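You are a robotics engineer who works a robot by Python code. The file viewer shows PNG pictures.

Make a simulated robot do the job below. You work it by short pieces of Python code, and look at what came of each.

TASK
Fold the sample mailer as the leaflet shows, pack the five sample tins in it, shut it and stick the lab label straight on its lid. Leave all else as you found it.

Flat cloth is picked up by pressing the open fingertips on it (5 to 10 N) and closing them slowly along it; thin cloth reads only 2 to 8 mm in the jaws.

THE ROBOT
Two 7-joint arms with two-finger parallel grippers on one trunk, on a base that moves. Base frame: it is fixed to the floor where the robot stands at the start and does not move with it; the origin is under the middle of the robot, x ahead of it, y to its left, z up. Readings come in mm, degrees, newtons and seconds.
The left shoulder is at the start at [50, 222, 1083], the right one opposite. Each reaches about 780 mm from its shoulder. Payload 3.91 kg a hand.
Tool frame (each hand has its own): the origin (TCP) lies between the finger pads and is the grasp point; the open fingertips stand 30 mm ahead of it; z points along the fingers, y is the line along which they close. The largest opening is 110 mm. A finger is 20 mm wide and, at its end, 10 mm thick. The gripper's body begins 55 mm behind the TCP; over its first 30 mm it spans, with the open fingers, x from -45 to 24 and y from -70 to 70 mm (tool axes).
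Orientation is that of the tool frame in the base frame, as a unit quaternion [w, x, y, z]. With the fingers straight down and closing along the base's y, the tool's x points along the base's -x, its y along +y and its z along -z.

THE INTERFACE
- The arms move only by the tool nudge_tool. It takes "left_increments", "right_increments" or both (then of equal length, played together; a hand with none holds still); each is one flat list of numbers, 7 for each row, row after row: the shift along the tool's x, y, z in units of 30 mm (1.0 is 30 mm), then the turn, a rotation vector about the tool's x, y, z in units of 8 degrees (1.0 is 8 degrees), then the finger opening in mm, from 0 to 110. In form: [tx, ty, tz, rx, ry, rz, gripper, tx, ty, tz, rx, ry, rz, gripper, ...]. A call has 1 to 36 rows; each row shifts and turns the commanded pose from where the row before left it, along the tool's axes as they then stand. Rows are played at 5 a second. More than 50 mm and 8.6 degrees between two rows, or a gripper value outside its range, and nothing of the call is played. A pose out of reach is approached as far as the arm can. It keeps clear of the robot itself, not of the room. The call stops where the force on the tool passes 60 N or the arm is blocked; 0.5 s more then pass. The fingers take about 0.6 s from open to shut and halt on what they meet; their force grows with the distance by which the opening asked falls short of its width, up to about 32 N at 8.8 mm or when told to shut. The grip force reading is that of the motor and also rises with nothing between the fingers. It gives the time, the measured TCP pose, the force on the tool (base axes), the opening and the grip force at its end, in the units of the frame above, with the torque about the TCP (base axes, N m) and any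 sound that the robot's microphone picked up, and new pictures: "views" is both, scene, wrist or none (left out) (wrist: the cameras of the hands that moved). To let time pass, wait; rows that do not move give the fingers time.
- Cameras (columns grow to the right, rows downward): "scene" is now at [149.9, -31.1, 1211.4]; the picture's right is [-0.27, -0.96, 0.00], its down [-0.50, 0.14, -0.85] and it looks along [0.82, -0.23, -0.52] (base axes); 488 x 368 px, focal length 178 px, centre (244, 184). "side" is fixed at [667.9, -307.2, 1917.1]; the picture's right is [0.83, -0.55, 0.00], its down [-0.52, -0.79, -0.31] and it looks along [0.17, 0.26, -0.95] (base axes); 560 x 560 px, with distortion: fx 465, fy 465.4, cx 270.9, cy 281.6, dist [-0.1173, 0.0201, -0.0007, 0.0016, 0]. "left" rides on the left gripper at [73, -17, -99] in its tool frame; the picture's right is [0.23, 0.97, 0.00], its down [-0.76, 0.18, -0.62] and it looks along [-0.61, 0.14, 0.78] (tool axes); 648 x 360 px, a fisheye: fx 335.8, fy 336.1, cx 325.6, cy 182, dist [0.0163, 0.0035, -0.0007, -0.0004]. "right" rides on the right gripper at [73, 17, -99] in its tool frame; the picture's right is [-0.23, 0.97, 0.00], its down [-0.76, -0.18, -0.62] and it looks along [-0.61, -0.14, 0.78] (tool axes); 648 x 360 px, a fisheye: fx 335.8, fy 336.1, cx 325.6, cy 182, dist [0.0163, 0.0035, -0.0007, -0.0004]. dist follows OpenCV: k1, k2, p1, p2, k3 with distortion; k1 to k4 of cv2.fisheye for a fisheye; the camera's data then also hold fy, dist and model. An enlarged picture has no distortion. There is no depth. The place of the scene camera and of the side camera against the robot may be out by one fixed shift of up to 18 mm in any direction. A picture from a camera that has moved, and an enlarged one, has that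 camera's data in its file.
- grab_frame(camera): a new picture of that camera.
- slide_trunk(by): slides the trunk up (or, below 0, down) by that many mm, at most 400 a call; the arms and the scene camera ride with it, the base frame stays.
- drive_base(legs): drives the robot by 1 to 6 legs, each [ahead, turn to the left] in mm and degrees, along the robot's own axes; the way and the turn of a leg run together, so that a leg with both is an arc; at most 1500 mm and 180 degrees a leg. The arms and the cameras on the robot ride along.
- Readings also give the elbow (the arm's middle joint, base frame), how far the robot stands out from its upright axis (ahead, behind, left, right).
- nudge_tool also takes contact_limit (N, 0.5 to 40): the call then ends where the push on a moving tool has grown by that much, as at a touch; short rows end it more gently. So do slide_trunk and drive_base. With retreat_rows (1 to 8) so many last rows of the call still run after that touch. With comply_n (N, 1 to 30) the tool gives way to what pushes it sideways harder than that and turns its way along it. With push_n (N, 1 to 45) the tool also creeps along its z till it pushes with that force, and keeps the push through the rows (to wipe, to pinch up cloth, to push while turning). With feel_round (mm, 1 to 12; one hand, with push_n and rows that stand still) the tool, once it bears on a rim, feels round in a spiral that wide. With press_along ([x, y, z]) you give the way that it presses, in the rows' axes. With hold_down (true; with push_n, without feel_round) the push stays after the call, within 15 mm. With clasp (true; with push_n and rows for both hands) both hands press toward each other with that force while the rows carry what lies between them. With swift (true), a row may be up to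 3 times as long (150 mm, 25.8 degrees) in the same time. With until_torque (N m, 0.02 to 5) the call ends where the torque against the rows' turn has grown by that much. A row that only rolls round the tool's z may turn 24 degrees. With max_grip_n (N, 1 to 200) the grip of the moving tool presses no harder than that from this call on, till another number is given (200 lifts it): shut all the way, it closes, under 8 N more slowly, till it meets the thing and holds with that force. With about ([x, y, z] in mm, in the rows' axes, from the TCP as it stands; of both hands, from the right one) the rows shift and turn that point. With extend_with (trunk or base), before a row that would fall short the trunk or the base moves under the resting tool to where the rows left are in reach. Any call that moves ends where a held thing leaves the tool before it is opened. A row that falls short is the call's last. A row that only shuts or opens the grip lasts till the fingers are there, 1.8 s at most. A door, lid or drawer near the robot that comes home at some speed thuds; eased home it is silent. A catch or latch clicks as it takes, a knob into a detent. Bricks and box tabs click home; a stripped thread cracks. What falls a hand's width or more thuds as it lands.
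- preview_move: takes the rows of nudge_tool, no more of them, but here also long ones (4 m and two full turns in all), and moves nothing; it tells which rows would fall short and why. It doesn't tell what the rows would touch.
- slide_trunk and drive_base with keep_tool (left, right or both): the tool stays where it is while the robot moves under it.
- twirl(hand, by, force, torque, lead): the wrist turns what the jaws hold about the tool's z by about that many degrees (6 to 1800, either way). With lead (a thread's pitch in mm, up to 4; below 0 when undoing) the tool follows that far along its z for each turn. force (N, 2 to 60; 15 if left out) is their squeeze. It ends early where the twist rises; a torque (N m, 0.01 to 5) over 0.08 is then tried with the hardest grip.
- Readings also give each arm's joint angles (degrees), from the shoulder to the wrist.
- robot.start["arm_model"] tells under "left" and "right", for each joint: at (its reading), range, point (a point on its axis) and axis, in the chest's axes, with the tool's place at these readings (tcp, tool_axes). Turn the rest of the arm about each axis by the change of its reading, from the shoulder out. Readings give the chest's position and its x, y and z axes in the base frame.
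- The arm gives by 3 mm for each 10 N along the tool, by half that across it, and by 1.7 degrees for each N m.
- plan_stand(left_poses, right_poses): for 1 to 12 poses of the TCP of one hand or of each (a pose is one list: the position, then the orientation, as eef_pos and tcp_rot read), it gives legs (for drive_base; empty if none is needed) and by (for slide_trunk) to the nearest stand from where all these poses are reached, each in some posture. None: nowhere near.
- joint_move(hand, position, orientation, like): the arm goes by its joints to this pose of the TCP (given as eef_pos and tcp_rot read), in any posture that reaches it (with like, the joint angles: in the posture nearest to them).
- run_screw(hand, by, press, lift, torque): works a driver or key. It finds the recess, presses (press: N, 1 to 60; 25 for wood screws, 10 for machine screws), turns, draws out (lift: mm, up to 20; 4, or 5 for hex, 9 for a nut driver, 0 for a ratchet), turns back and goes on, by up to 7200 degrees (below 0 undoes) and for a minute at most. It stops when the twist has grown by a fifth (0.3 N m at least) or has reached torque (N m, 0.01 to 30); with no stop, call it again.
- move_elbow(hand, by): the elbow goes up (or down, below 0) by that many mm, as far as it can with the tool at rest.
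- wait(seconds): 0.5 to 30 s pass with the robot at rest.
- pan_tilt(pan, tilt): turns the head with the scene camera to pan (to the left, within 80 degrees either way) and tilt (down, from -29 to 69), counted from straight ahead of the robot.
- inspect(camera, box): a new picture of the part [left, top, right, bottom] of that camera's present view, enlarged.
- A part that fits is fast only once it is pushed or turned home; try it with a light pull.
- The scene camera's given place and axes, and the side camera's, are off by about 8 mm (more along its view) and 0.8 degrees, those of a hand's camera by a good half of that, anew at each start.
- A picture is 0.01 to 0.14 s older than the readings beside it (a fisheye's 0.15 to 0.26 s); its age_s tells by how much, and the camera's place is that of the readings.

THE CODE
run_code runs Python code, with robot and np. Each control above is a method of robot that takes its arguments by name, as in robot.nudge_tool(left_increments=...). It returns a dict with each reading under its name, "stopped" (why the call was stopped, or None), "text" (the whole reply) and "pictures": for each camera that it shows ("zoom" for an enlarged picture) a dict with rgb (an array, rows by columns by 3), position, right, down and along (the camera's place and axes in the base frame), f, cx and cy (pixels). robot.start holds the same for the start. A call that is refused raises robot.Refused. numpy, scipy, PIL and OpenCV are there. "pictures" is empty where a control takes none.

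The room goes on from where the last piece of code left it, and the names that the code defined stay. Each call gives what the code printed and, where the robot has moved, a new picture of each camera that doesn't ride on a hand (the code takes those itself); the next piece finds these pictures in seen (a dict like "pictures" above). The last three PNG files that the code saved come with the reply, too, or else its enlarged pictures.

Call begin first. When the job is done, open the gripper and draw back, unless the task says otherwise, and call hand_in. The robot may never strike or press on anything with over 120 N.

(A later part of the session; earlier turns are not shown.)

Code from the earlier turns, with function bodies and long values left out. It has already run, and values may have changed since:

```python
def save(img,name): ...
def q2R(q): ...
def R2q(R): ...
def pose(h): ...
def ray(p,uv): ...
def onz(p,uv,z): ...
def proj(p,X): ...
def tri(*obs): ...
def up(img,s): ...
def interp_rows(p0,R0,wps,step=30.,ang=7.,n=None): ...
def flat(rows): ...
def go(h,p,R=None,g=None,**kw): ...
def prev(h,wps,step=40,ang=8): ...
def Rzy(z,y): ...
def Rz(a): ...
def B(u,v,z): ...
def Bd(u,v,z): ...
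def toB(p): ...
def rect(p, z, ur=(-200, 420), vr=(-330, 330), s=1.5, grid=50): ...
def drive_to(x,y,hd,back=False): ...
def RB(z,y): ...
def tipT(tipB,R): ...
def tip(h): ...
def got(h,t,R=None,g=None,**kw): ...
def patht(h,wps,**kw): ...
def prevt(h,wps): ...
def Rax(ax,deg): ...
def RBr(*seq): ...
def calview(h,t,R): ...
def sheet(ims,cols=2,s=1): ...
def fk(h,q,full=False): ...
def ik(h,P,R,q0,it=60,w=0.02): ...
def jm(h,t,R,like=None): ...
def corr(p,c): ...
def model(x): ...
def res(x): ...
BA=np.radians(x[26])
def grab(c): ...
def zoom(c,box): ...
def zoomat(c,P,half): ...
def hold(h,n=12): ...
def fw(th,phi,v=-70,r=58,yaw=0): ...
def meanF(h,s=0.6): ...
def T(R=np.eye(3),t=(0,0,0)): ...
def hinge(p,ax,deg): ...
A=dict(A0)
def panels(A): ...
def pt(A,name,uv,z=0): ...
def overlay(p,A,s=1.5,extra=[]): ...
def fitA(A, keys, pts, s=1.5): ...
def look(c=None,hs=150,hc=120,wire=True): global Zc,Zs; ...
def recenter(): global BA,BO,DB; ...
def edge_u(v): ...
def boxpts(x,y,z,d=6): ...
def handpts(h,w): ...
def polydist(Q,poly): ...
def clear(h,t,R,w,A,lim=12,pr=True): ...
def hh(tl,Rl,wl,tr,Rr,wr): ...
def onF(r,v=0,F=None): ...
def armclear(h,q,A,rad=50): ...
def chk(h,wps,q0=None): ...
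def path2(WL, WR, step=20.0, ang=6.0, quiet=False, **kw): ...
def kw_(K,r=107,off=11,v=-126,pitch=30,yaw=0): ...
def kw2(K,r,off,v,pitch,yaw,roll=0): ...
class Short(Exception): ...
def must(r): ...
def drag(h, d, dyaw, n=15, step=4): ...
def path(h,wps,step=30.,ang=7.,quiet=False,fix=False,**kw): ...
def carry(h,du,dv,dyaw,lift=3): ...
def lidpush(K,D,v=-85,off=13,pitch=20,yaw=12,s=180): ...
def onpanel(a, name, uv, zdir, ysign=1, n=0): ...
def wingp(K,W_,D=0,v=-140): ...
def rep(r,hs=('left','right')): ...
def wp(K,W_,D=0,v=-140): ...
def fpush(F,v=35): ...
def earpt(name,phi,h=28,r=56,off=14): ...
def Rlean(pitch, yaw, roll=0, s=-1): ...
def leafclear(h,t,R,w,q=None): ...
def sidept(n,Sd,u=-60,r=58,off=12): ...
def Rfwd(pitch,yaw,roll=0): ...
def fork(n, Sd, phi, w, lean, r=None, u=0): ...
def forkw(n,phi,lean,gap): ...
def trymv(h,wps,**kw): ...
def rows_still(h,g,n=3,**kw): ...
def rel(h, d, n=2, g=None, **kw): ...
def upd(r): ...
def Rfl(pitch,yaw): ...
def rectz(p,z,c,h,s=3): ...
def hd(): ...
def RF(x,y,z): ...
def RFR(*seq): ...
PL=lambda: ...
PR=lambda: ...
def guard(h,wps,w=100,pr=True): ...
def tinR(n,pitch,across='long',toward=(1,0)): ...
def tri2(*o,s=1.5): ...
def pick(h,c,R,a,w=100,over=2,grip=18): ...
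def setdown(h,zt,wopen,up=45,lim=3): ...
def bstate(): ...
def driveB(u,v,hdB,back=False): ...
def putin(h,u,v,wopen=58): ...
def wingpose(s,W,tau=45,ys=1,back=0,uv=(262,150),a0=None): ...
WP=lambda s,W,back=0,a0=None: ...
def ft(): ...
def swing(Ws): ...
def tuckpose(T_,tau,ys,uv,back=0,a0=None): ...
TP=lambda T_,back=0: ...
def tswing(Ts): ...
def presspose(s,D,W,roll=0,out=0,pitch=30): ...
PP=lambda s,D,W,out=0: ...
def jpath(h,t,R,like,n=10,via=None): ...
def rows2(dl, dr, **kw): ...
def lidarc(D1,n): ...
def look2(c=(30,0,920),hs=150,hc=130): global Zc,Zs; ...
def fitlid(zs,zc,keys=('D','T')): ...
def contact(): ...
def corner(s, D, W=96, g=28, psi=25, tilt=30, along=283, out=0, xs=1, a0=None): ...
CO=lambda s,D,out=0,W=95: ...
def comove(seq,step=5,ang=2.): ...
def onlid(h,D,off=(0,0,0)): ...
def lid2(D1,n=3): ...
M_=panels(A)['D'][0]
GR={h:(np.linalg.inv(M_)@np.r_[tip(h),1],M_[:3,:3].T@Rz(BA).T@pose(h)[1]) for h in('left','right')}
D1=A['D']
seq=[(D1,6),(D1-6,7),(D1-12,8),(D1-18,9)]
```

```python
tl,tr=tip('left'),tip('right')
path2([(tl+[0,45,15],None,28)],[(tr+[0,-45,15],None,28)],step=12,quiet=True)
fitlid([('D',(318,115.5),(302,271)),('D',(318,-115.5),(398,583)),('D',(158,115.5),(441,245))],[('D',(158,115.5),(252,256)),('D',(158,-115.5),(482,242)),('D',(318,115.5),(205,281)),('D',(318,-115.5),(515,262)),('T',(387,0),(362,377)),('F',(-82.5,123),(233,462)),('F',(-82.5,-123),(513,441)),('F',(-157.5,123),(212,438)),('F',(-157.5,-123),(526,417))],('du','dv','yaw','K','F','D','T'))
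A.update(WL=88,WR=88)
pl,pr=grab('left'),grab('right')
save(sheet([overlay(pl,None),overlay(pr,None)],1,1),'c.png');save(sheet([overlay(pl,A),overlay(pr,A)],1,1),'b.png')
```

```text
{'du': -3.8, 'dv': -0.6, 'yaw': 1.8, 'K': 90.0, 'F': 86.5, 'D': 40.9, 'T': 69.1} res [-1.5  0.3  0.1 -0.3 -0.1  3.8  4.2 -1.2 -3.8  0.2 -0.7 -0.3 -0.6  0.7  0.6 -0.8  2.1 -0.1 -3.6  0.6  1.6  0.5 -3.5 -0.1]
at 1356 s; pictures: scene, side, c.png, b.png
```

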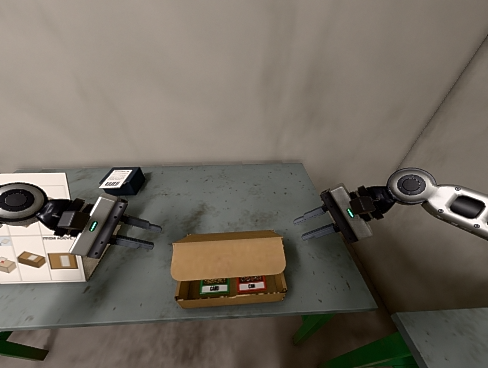

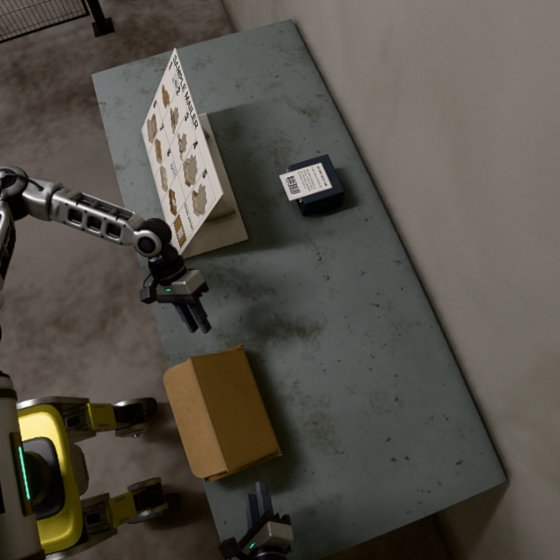

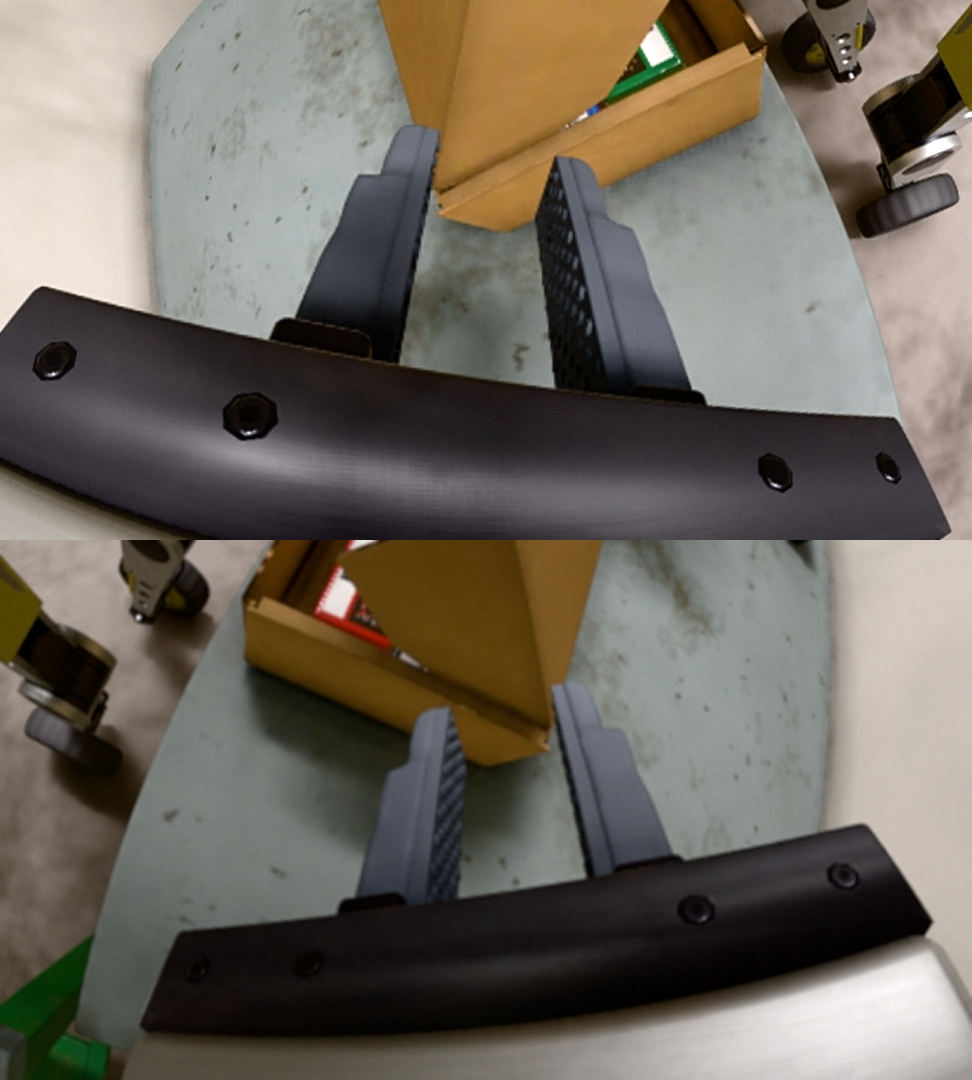

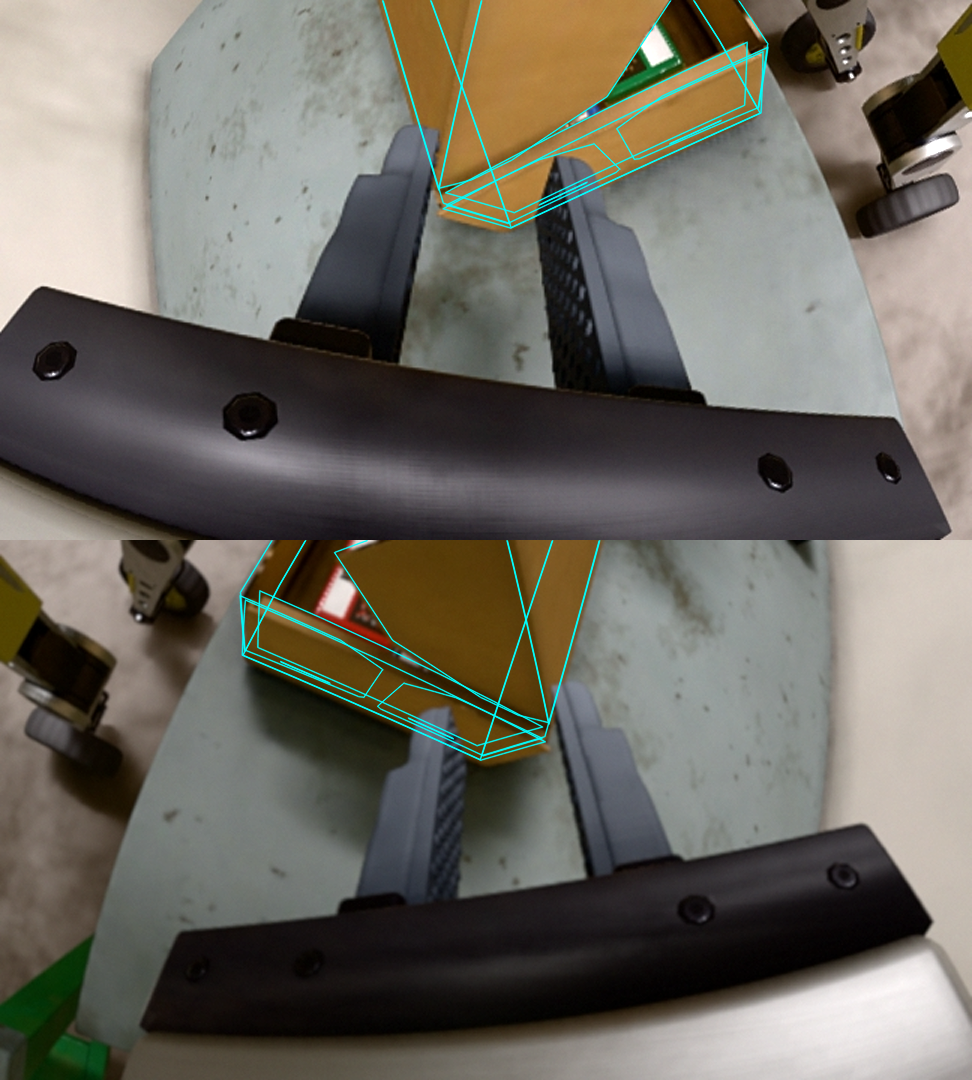

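```python
A.update(T=67)
yw=A['yaw']
STOP=(np.array([A['du']+82.5+1.5+10+3,15.,850.]),RBr(('z',180+yw)))
WLs=[((10,215,1000),Rlean(55,0,-90,1)),((110,200,960),RBr(('z',-90))),((125,150,930),RBr(('z',-170))),((115,15,900),STOP[1]),STOP]
t,R=tip('left'),pose('left')[1];print(np.round((Rz(BA).T@R),2))
def tuckpush(D,T_,r=32,v=0,pitch=75,off=0,a0=None):
    a=dict(A if a0 is None else a0,D=D,T=T_);C=pt(a,'T',(318+r,v),-1.5-off);R=Rfwd(pitch,a['yaw'])
    return C+10*(Rz(BA).T@R)[:,0],R
SEQ=[(41,67),(50,78),(57,92),(62,102),(66,102),(72,100)]
guard('left',[((30,200,990),Rlean(50,0,0,1))]+WLs[1:])
for w in WLs[1:]: clear('left',*w,90,A,lim=20)
guard('right',[((-20,-170,1040),Rlean(55,-20,0,-1)),((-50,-60,1045),Rfwd(75,0)),tuckpush(41,67,off=20)]+[tuckpush(*x) for x in SEQ])
for x in SEQ: clear('right',*tuckpush(*x),50,dict(A,D=x[0],T=x[1]),lim=15);print(hh(*STOP,90,*tuckpush(*x),50))
```

```text
[[-0.71 -0.7   0.12]
 [-0.53  0.41 -0.74]
 [ 0.47 -0.59 -0.66]]
   [ 30 200 990] [ 49  69 -53 103 112 -72  25] e 0 elb [-228.  471. 1158.]
   [110 200 960] [ 70  43 -69  88  75 -96 -46] e 0 elb [-111.  384. 1155.]
   [125 150 930] [  72   34  -77   82   75  -90 -123] e 0 elb [ -86.  347. 1154.]
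   [115  15 900] [  71   14  -81   71   71  -88 -121] e 0 elb [ -55.  248. 1136.]
   [ 93.  15. 850.] [  66   15  -84   73   68  -83 -118] e 0 elb [ -65.  253. 1111.]
   margins [98 37 63 33 48 18 49] min elbow z 1111 max elbow u -55 leaflet 76 forearm-lid 53
   clear left [110 200 960] []
   clear left [125 150 930] []
   clear left [115  15 900] []
   clear left [ 93.  15. 850.] [('fing', 'K', 1), ('fing', 'D', 2), ('body', 'D', 14)]
   [ -20 -170 1040] [ 58  68 -56 130  92 -66  75] e 0 elb [-236. -514. 1170.]
   [ -50  -60 1045] [  81   21  -76  126   74 -107   99] e 0 elb [ -65. -337. 1188.]
   [ -73.   -3. 1006.] [  77    9  -83  122   67 -105  104] e 0 elb [ -55. -279. 1168.]
   [-67.  -3. 987.] [  76   10  -85  120   64 -103  103] e 0 elb [ -58. -283. 1159.]
   [-80.  -3. 959.] [  73   10  -89  121   60 -101  105] e 0 elb [ -62. -282. 1143.]
   [-83.  -3. 935.] [ 71  10 -92 121  56 -99 105] e 0 elb [ -66. -284. 1131.]
   [-82.  -3. 919.] [ 70  11 -94 120  54 -97 105] e 0 elb [ -69. -285. 1124.]
   [-85.  -3. 909.] [ 68  11 -96 119  52 -96 105] e 0 elb [ -71. -285. 1119.]
   [-89.  -3. 893.] [ 67  11 -98 119  50 -95 105] e 0 elb [ -74. -285. 1111.]
   margins [89 32 49 11 61  8 67] min elbow z 1111 max elbow u -55 leaflet 363 forearm-lid 82
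   clear right [-67.  -3. 987.] [('fing', 'T', 0)]
99
   clear right [-80.  -3. 959.] [('fing', 'T', 0)]
112
   clear right [-83.  -3. 935.] [('fing', 'T', 0)]
115
   clear right [-82.  -3. 919.] [('fing', 'D', 14), ('fing', 'T', 0)]
115
   clear right [-85.  -3. 909.] [('fing', 'D', 12), ('fing', 'T', 0)]
117
   clear right [-89.  -3. 893.] [('fing', 'F', 14), ('fing', 'D', 10), ('fing', 'T', 0)]
118
at 1356 s; pictures: none, as the robot has not moved
```

```python
STOP=(np.array([93.5,0.,850.]),STOP[1])
must(patht('left',[((30,200,990),Rlean(50,0,0,1),60),((110,200,960),RBr(('z',-90)),90),((125,150,935),RBr(('z',-170)),90),((112,0,905),STOP[1],90),((104,0,850),STOP[1],90)],step=22,quiet=True,fix=True))
must(patht('left',[(*STOP,90)],step=4,quiet=True,contact_limit=3))
must(patht('right',[((-20,-170,1040),Rlean(55,-20,0,-1),50),((-55,-60,1045),Rfwd(75,0),50),(*tuckpush(41,67,off=18),50)],step=22,quiet=True,fix=True))
ft();look2((0,0,900),150,130)
save(overlay(grab('left'),A),'c.png')
```

```text
left tip [ 93.5  -0.7 851.8] F [-0.2  0.  -0.7] M [0.01 0.   0.01] w 90.1
   right tip [ -75.1   -2.3 1005.1] F [0.1 0.3 0. ] M [ 0.   -0.01  0.  ] w 50.1
at 1372 s; pictures: scene, side, a.png, b.png, c.png
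```

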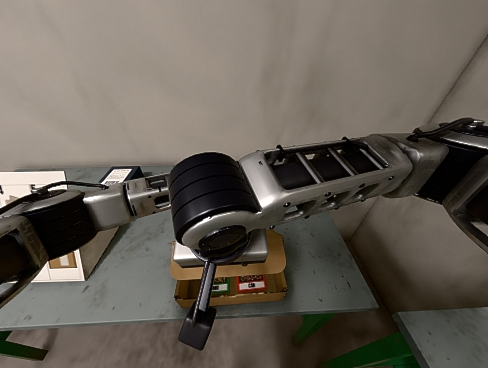

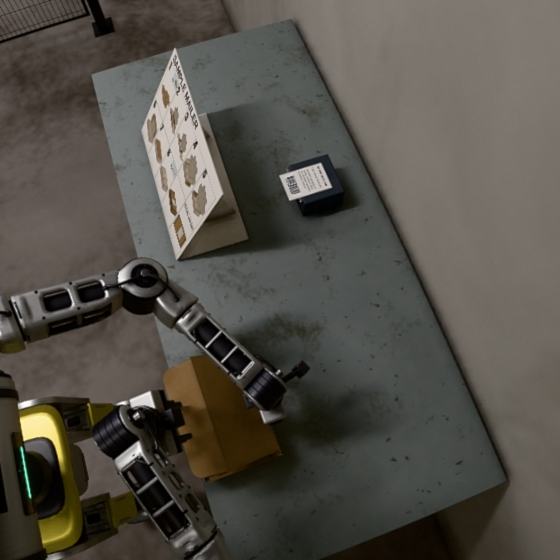

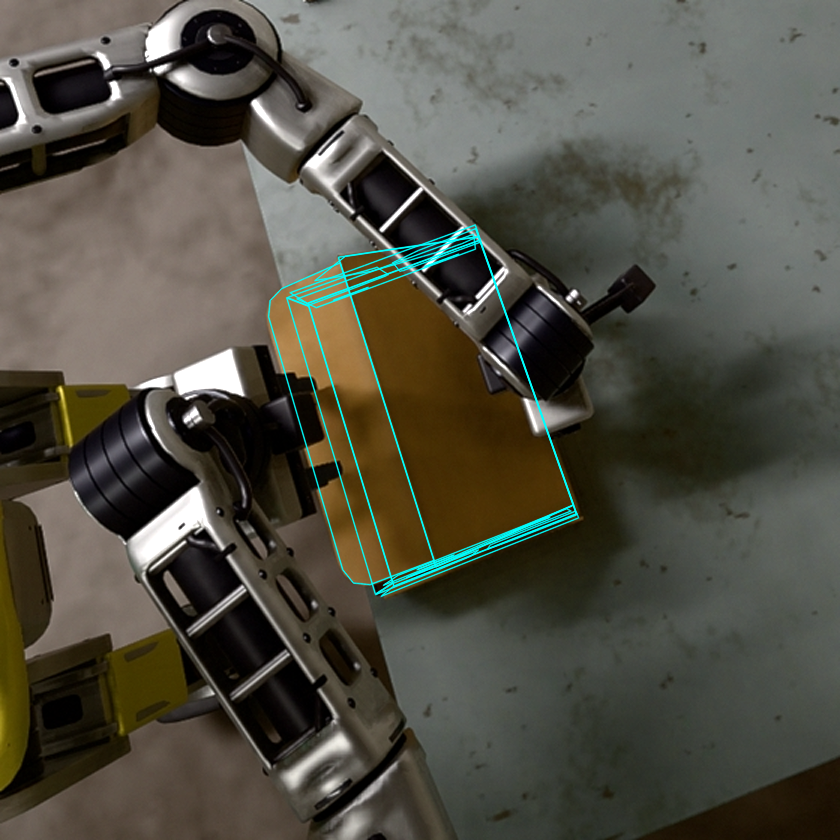

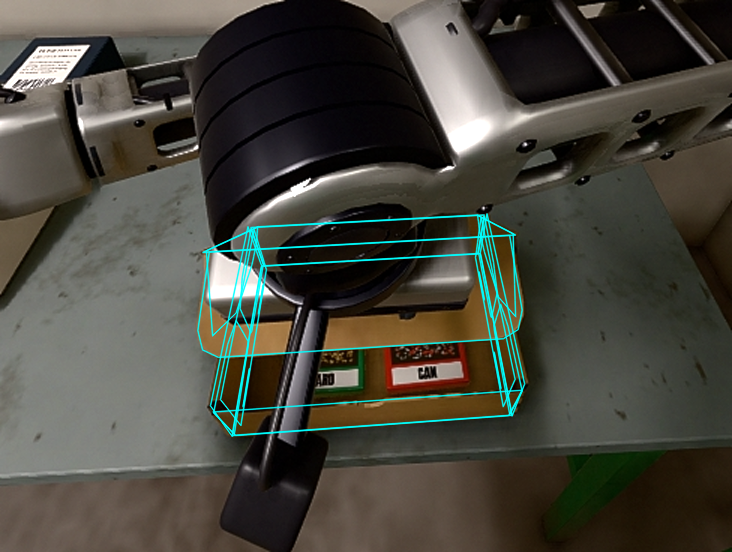

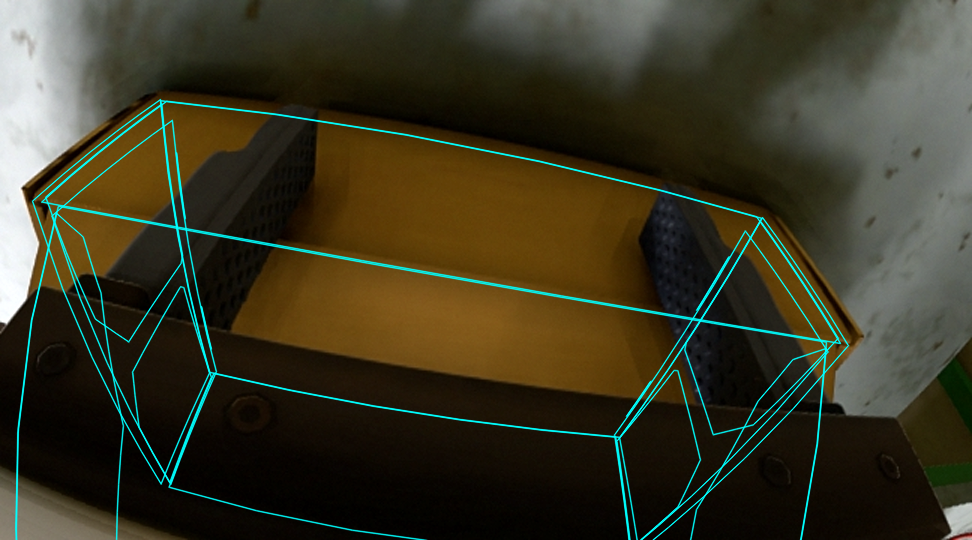

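```python
def tmove(seq,step=4,**kw):
    r=patht('right',[(*tuckpush(*x),50) for x in seq],step=step,quiet=True,**kw);A.update(D=float(seq[-1][0]),T=float(seq[-1][1]));ft();print('    want',np.round(tuckpush(*seq[-1])[0],1));return r
tmove([(41,67),(46,72),(50,78)])
tmove([(54,86),(57,92),(59,100)])
look2((-30,0,900),150,130)
save(overlay(grab('right'),A),'c.png')
```

```text
left tip [ 93.3  -0.9 852. ] F [ 0.8 -0.1  0.1] M [-0.01  0.02  0.01] w 90.1
   right tip [-79.5  -2.3 959.9] F [-0.  -0.2  1.8] M [ 0.05 -0.01 -0.03] w 50.2
    want [-79.6  -3.  958.9]
   left tip [ 94.3  -1.4 851.5] F [ 2.6 -0.3  0.6] M [ 0.01 -0.05  0.03] w 90.1
   right tip [-81.5  -3.9 927.2] F [-4.3  0.4  1.7] M [ 0.01  0.13 -0.01] w 50.2
    want [-80.9  -3.  927.7]
at 1378 s; pictures: scene, side, a.png, b.png, c.png
```

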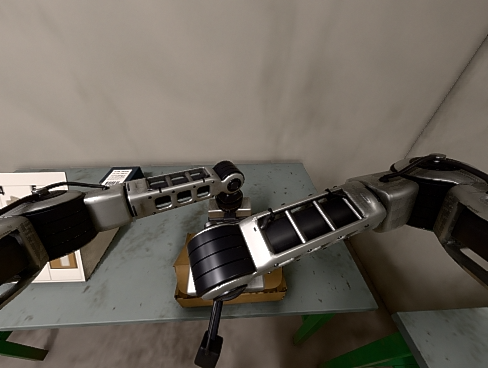

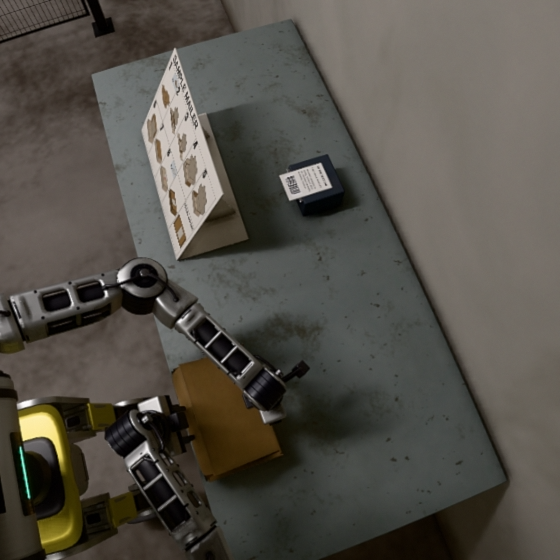

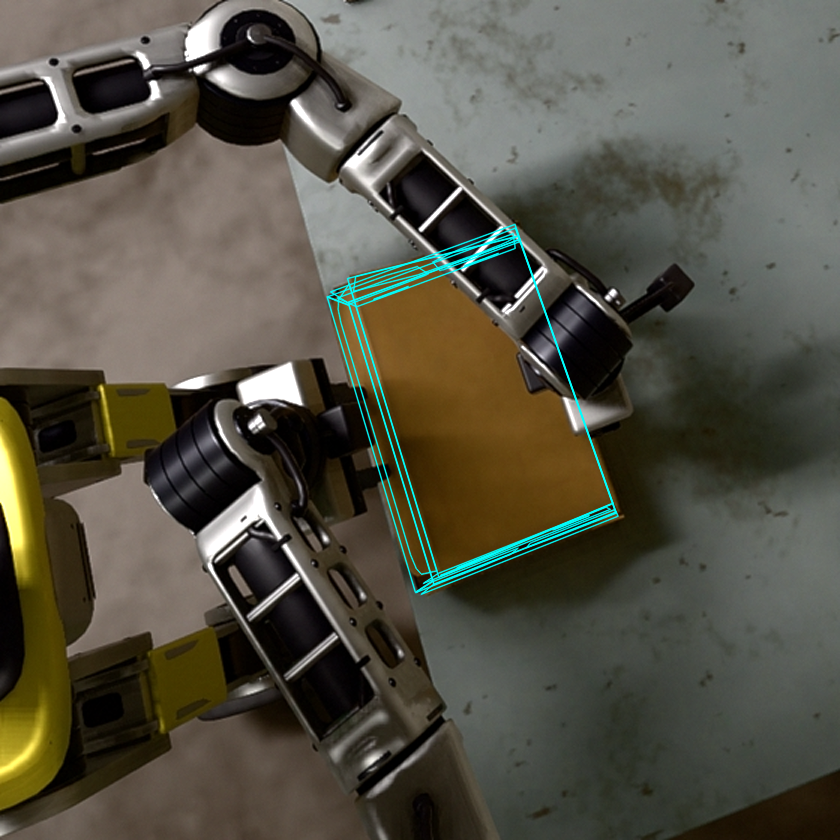

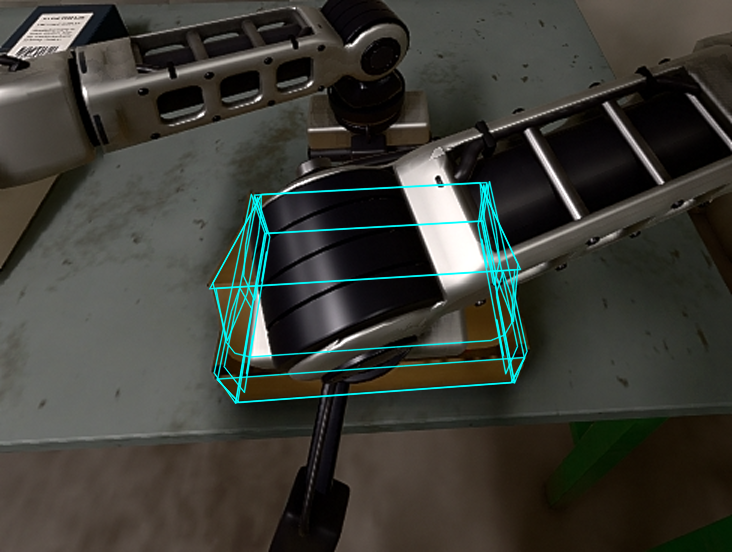

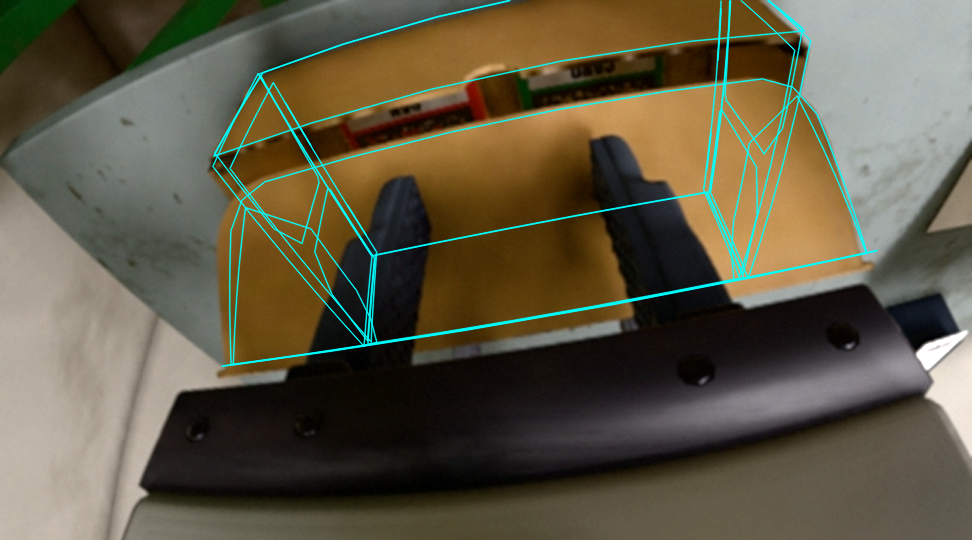

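```python
tmove([(61,104),(64,105)],step=3)
look2((-30,0,900),150,130)
p=grab('right');save(overlay(p,A),'b.png');save(overlay(p,None),'c.png')
```

```text
left tip [ 94.3  -1.4 851.4] F [ 2.6 -0.1 -0.5] M [-0.01 -0.11  0.01] w 90.1
   right tip [-80.8  -2.  913.1] F [-2.7 -0.6  1.1] M [-0.03  0.05 -0.03] w 50.2
    want [-82.3  -3.1 913.6]
at 1380 s; pictures: scene, side, a.png, b.png, c.png
```

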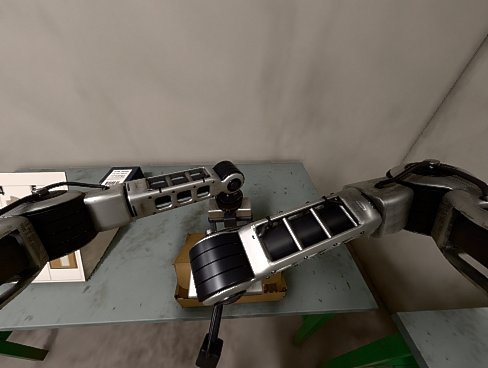

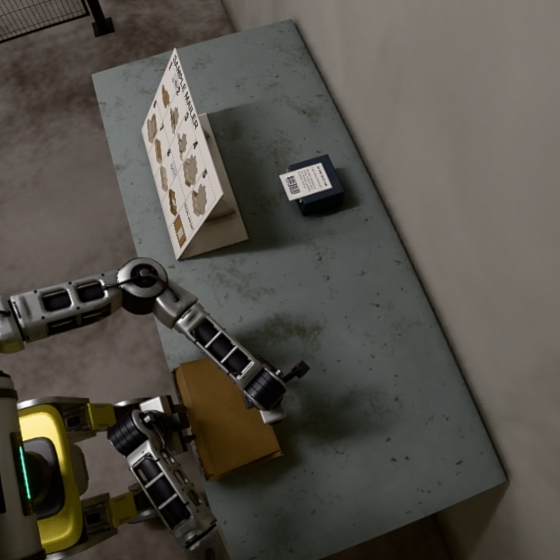

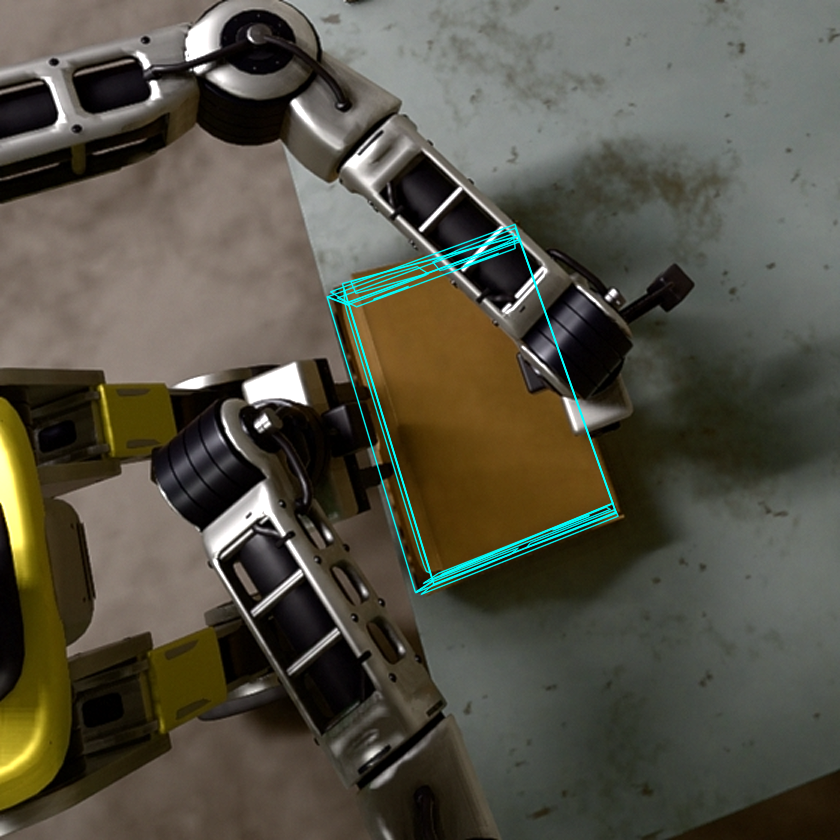

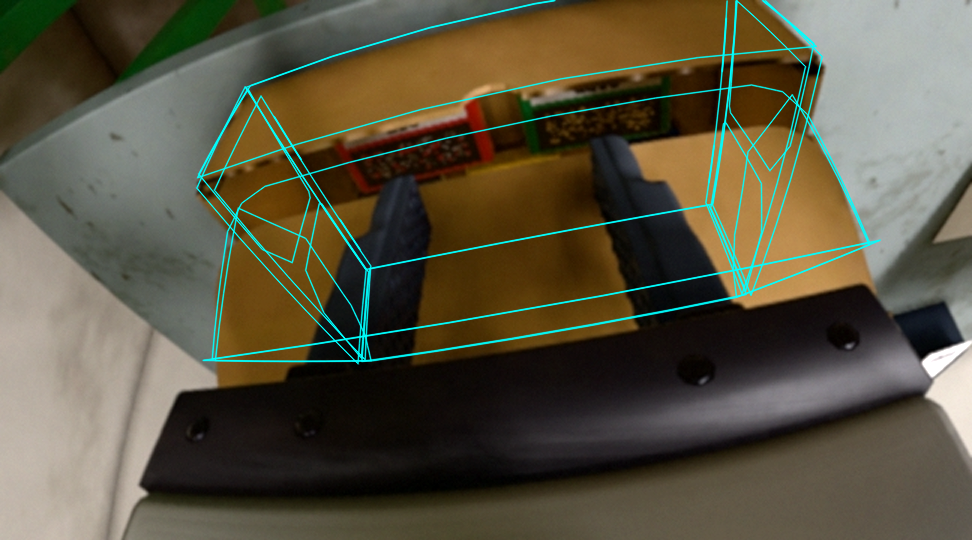

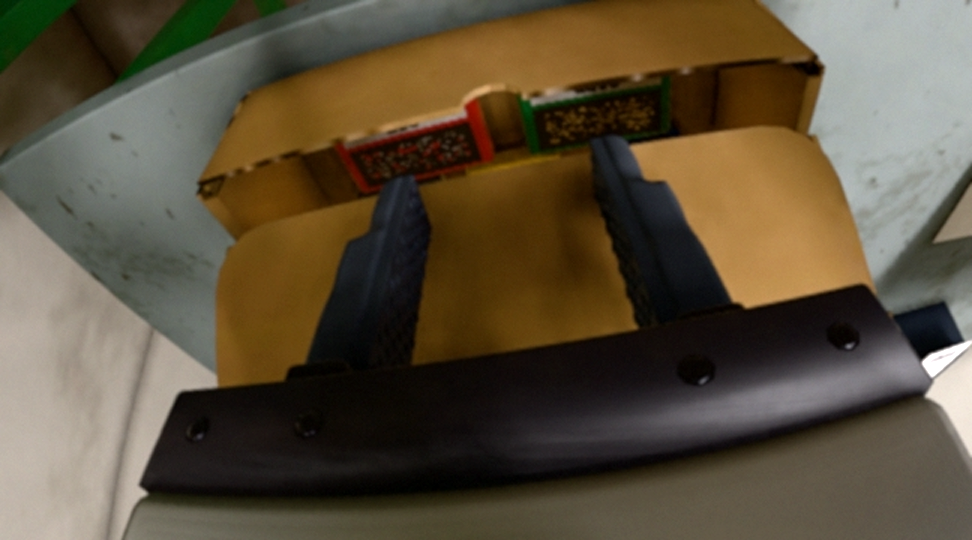

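```python
t=tip('right');R=pose('right')[1]
must(patht('right',[(t+[-12,0,8],R,50),(t+[-25,0,25],R,50),(t+[-35,0,60],R,50),(t+[-25,0,115],R,50)],step=8,quiet=True))
A.update(D=47,T=74,yaw=1.3,du=-2)
look2((-30,0,900),150,130)
def twof(D,T_,r=34,d=40,v=0,ys=1,back=0,a0=None):
    a=dict(A if a0 is None else a0,D=D,T=T_);P1=pt(a,'T',(318+r,v),-1.5);P2=pt(a,'D',(318-d,v),-1.5)
    y=(P2-P1);g=np.linalg.norm(y);y/=g;ax=panels(a)['D'][0][:3,1];z=np.cross(y,ax);z*=-np.sign(z[2])
    return (P1+P2)/2-back*z,Rz(BA)@Rzy(z,ys*y),float(g)
SEQ=[(47,74),(52,85),(58,97),(61,103),(66,103),(72,101)]
for ys in(1,-1):
    print(ys,np.round((Rz(BA).T@twof(47,74,ys=ys)[1])[:,0],2))
    guard('right',[twof(47,74,ys=ys,back=45)[:2]]+[twof(*x,ys=ys)[:2] for x in SEQ])
    print([(round(twof(*x)[2]),hh(*STOP,90,*twof(*x,ys=ys))) for x in SEQ])
clear('right',*twof(72,101),dict(A,D=72,T=101))
```

```text
1 [-0.02  1.    0.  ]
   [ -29.   -1. 1010.] [ 82  10 -81  94  92 -99 171] e 0 elb [ -54. -280. 1190.]
   [-36.  -1. 965.] [ 77  10 -85  95  87 -95 171] e 0 elb [ -58. -283. 1167.]
   [-41.  -1. 952.] [ 73  11 -84 104  74 -96 171] e 0 elb [ -65. -288. 1146.]
   [-46.  -2. 937.] [  55    9  -74  112   48 -109  171] e 0 elb [-101. -277. 1065.]
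   [-47.  -2. 930.] [  48    8  -73  115   36 -112  171] e 0 elb [-122. -272. 1036.]
   [-51.  -2. 918.] [  44    9  -75  118   26 -112  171] e 0 elb [-138. -273. 1019.]
   [-55.  -2. 904.] [  40   10  -78  119   16 -110  171] e 0 elb [-154. -277. 1005.]
   margins [81 31 60 21 72  3  1] min elbow z 1005 max elbow u -50 leaflet 317 forearm-lid 72
[(61, 2), (57, 25), (51, 47), (49, 58), (49, 68), (50, 74)]
-1 [ 0.02 -1.   -0.  ]
   [ -29.   -1. 1010.] [ 86  10 -86  94  96 -95  -9] e 0 elb [ -52. -283. 1212.]
   [-36.  -1. 965.] [ 82  11 -90  95  91 -90  -8] e 0 elb [ -54. -284. 1189.]
   [-41.  -1. 952.] [ 83  12 -94 104  82 -87   0] e 0 elb [ -55. -289. 1192.]
   [-46.  -2. 937.] [ 83  11 -99 112  68 -85  11] e 0 elb [ -55. -287. 1191.]
   [-47.  -2. 930.] [  83   10 -102  115   61  -85   16] e 0 elb [ -54. -282. 1189.]
   [-51.  -2. 918.] [  82    9 -106  118   54  -87   22] e 0 elb [ -54. -275. 1183.]
   [-55.  -2. 904.] [  80    7 -110  119   46  -88   27] e 0 elb [ -55. -264. 1174.]
   margins [80 30 37 19 68 20 69] min elbow z 1174 max elbow u -51 leaflet 361 forearm-lid 107
[(61, 2), (57, 25), (51, 47), (49, 58), (49, 68), (50, 74)]
   clear right [-55.  -2. 904.] [('fing', 'F', 11), ('fing', 'D', 0), ('fing', 'T', 0)]
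at 1384 s; pictures: scene, side, a.png, b.png, c.png
```

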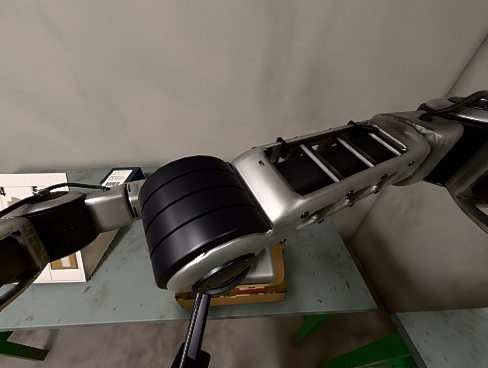

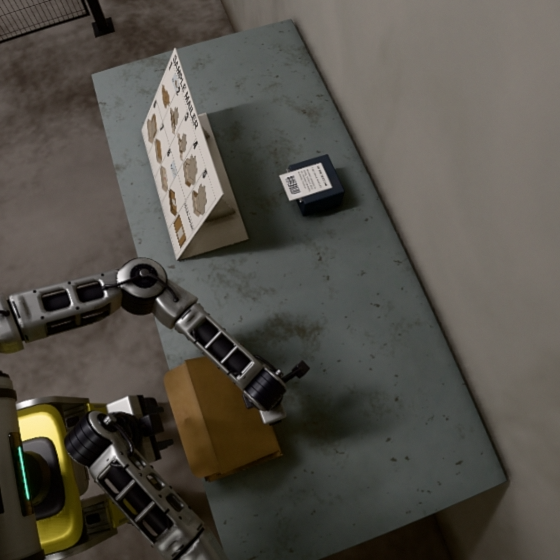

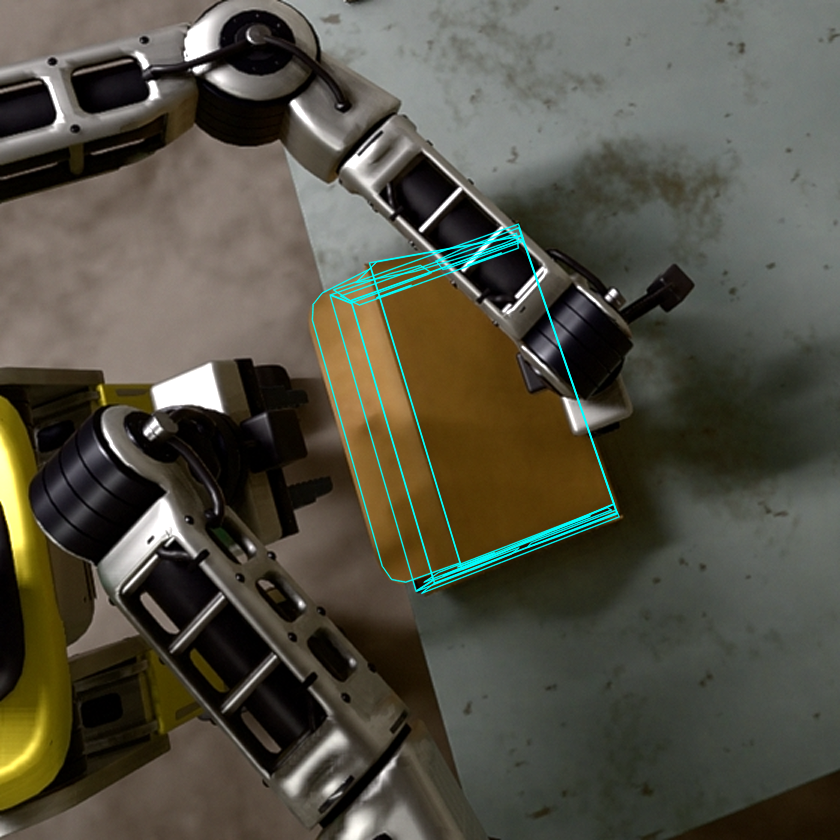

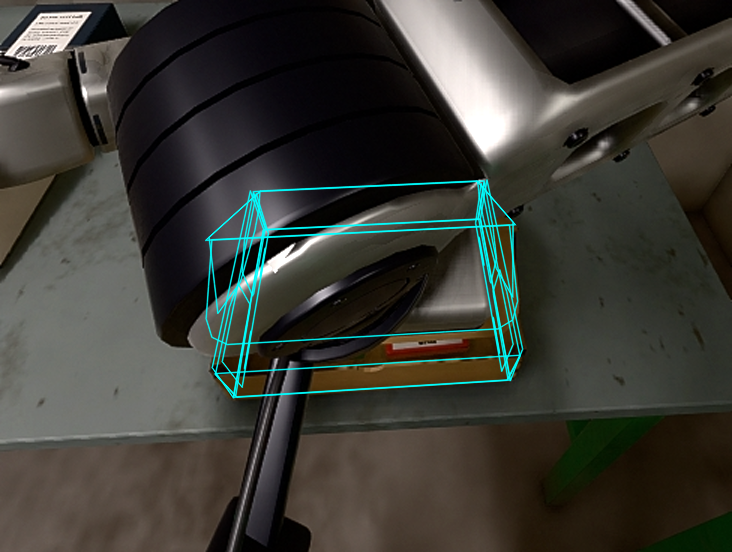

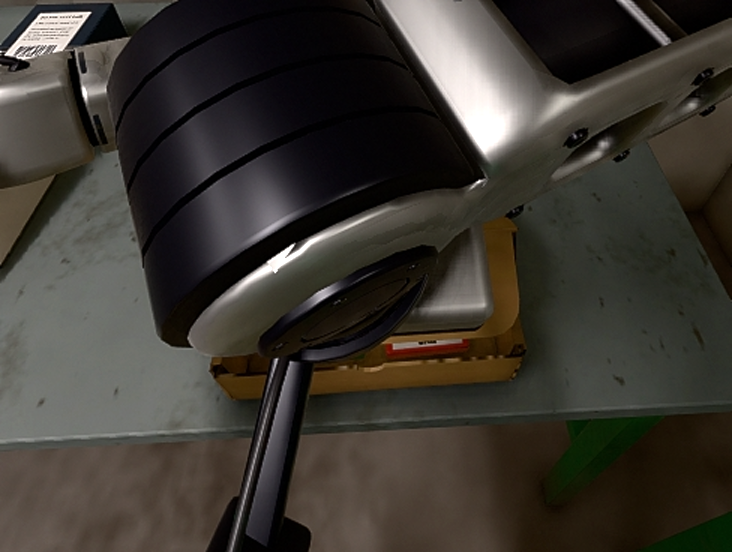

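```python
from scipy.optimize import brentq
GAP=50.
def twof2(D,T_,r=35,back=0,pmax=74):
    a=dict(A,D=D,T=T_);P1=pt(a,'T',(318+r,0),-1.5)
    d=brentq(lambda d:np.linalg.norm(pt(a,'D',(318-d,0),-1.5)-P1)-GAP,0,90)
    y=(pt(a,'D',(318-d,0),-1.5)-P1)/GAP;pitch=min(pmax,90-np.degrees(np.arcsin(y[2])))
    R=RBr(('z',90),('v',-(90-pitch)),('z',a['yaw']));Rb=Rz(BA).T@R;y=Rb[:,1]*np.sign(Rb[0,1])
    return P1+y*GAP/2-back*Rb[:,2],R,GAP
SEQ=[(47,74),(52,85),(57,96),(60,103),(63,104),(66,104),(72,101)]
print(np.round(Rz(BA).T@twof2(47,74)[1],2))
guard('right',[((-85,0,1030),Rfwd(74,0,45)),twof2(47,74,back=35)[:2]]+[twof2(*x)[:2] for x in SEQ])
print([(round(np.degrees(np.arcsin(-twof2(*x)[1][2,2]))),hh(*STOP,90,*twof2(*x))) for x in SEQ])
clear('right',(-85,0,1030),Rfwd(74,0,45),50,A,lim=20);clear('right',*twof2(47,74,back=35),A,lim=20);clear('right',*twof2(72,101),dict(A,D=72,T=101))
```

```text
[[ 0.02 -0.96  0.28]
 [-1.   -0.02  0.01]
 [-0.   -0.28 -0.96]]
   [ -85    0 1030] [ 94   8 -90 123  79 -94  68] e 0 elb [ -51. -273. 1250.]
   [ -53.   -2. 1010.] [ 95  10 -96 118  77 -88  16] e 0 elb [ -53. -283. 1255.]
   [-43.  -2. 976.] [  92   10 -100  116   72  -85   15] e 0 elb [ -52. -283. 1236.]
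   [-47.  -2. 958.] [  90   10 -102  116   69  -83   16] e 0 elb [ -51. -281. 1226.]
   [-47.  -2. 941.] [  88    9 -104  115   67  -82   17] e 0 elb [ -51. -279. 1216.]
   [-46.  -2. 931.] [  87    9 -105  115   65  -81   17] e 0 elb [ -52. -278. 1211.]
   [-48.  -2. 924.] [  87    8 -107  116   61  -82   20] e 0 elb [ -51. -274. 1207.]
   [-50.  -2. 917.] [  86    7 -109  117   57  -83   24] e 0 elb [ -51. -269. 1203.]
   [-55.  -2. 904.] [  85    4 -114  119   47  -86   31] e 0 elb [ -51. -254. 1193.]
   margins [75 27 33 18 85 18 65] min elbow z 1193 max elbow u -50 leaflet 372 forearm-lid 107
[(74, 53), (74, 56), (74, 56), (74, 55), (71, 62), (68, 66), (62, 74)]
   clear right [ -85    0 1030] []
   clear right [ -53.   -2. 1010.] []
   clear right [-55.  -2. 904.] [('fing', 'F', 10), ('fing', 'D', 0), ('fing', 'T', 0)]
at 1384 s; pictures: none, as the robot has not moved
```

```python
must(patht('right',[((-85,0,1030),Rfwd(74,0,45),GAP),twof2(47,74,back=35),twof2(47,74,back=12)],step=15,quiet=True,fix=True))
def t2move(seq,step=4,**kw):
    r=patht('right',[twof2(*x) for x in seq],step=step,ang=2,quiet=True,**kw);A.update(D=float(seq[-1][0]),T=float(seq[-1][1]));ft();print('    want',np.round(twof2(*seq[-1])[0],1));return r
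t2move([(47,74),(52,85)]);t2move([(57,96),(60,103),(62.5,104)])
look2((-30,0,900),150,130)
p=grab('right');save(overlay(p,A),'b.png');save(overlay(p,None),'c.png')
```

```text
left tip [ 92.7   0.1 851.7] F [ 1.1 -0.5 -0.7] M [ 0.01 -0.02 -0.02] w 90.1
   right tip [-46.8   1.  960.1] F [-0.8 -0.7  1.1] M [-0.05  0.06  0.  ] w 50.0
    want [-46.5  -1.6 958. ]
   left tip [ 93.1   0.2 851.7] F [ 1.8 -0.6  0.2] M [-0.01 -0.05  0.03] w 90.1
   right tip [-47.4  -1.7 924. ] F [-1.6  0.3  1.8] M [ 0.02  0.01 -0.01] w 51.0
    want [-47.3  -1.6 925.2]
at 1394 s; pictures: scene, side, a.png, b.png, c.png
```

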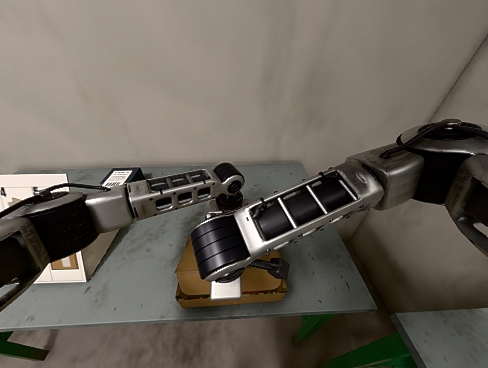

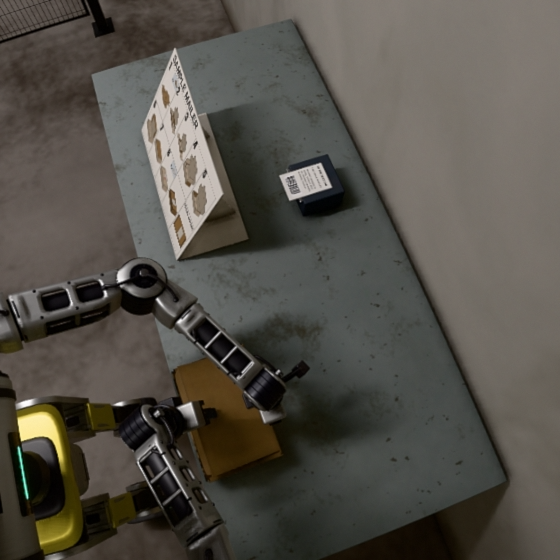

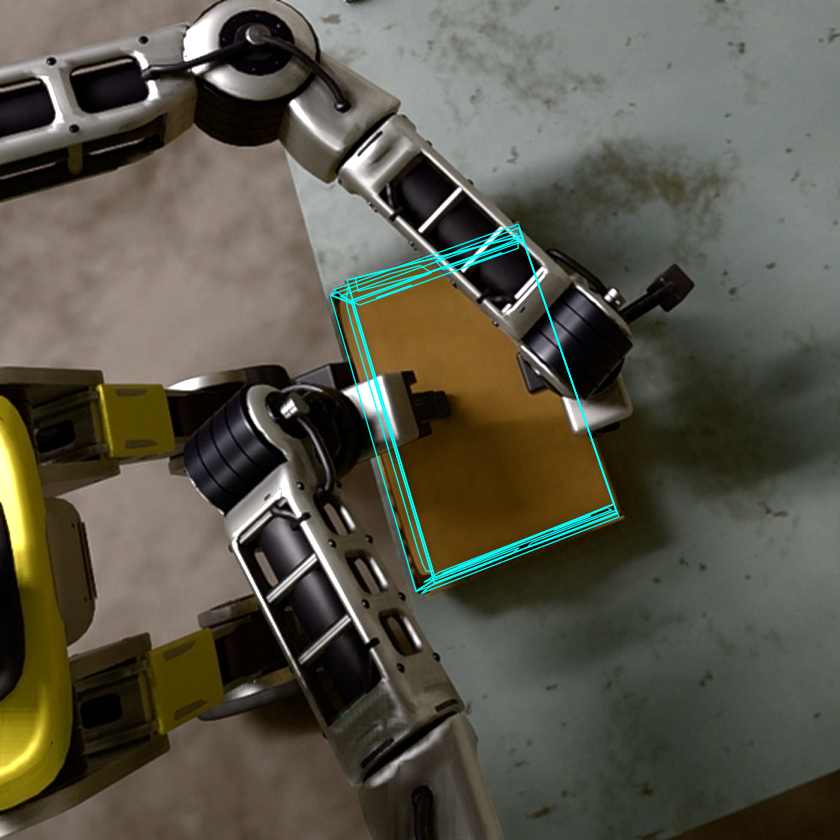

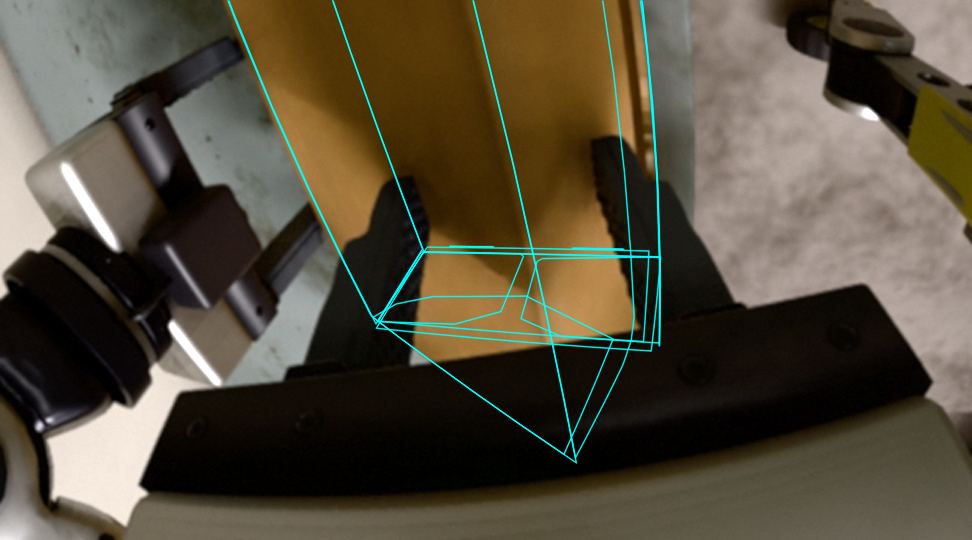

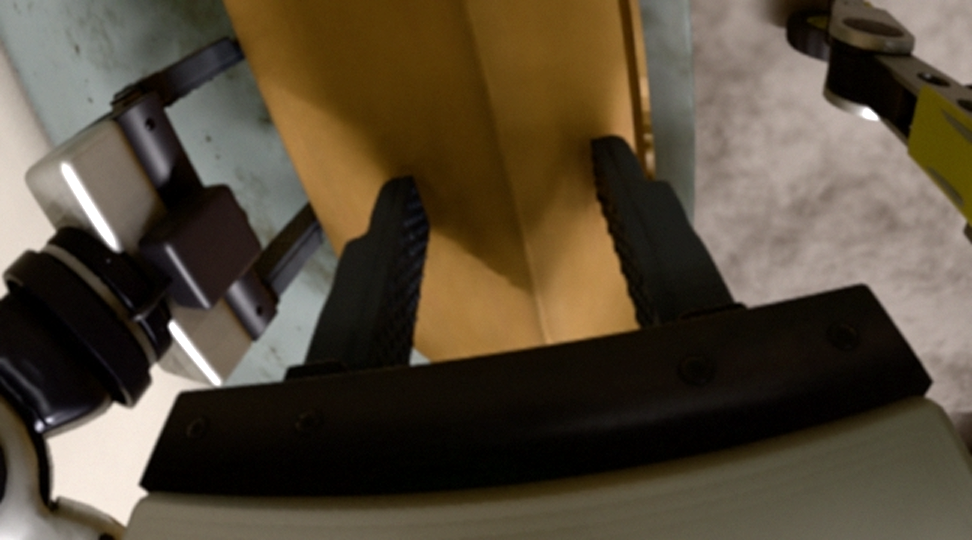

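```python
t2move([(62.5,108),(65,108),(68,107)],step=3,contact_limit=7)
p=grab('right');save(overlay(p,None),'c.png')
Zs=zoomat('side',B(-50,0,900),130);Zc=zoomat('scene',B(-50,0,880),120);save(overlay(Zs,None),'a.png');save(overlay(Zc,None),'b.png')
```

```text
left tip [ 93.2   0.2 851.8] F [2.6 0.5 0.2] M [-0.02 -0.06  0.07] w 90.1
   right tip [-49.   -2.2 912.7] F [-2.6  0.9  2.3] M [0.04 0.12 0.  ] w 50.5
    want [-49.4  -1.7 912.2]
at 1396 s; pictures: scene, side, c.png, a.png, b.png
```

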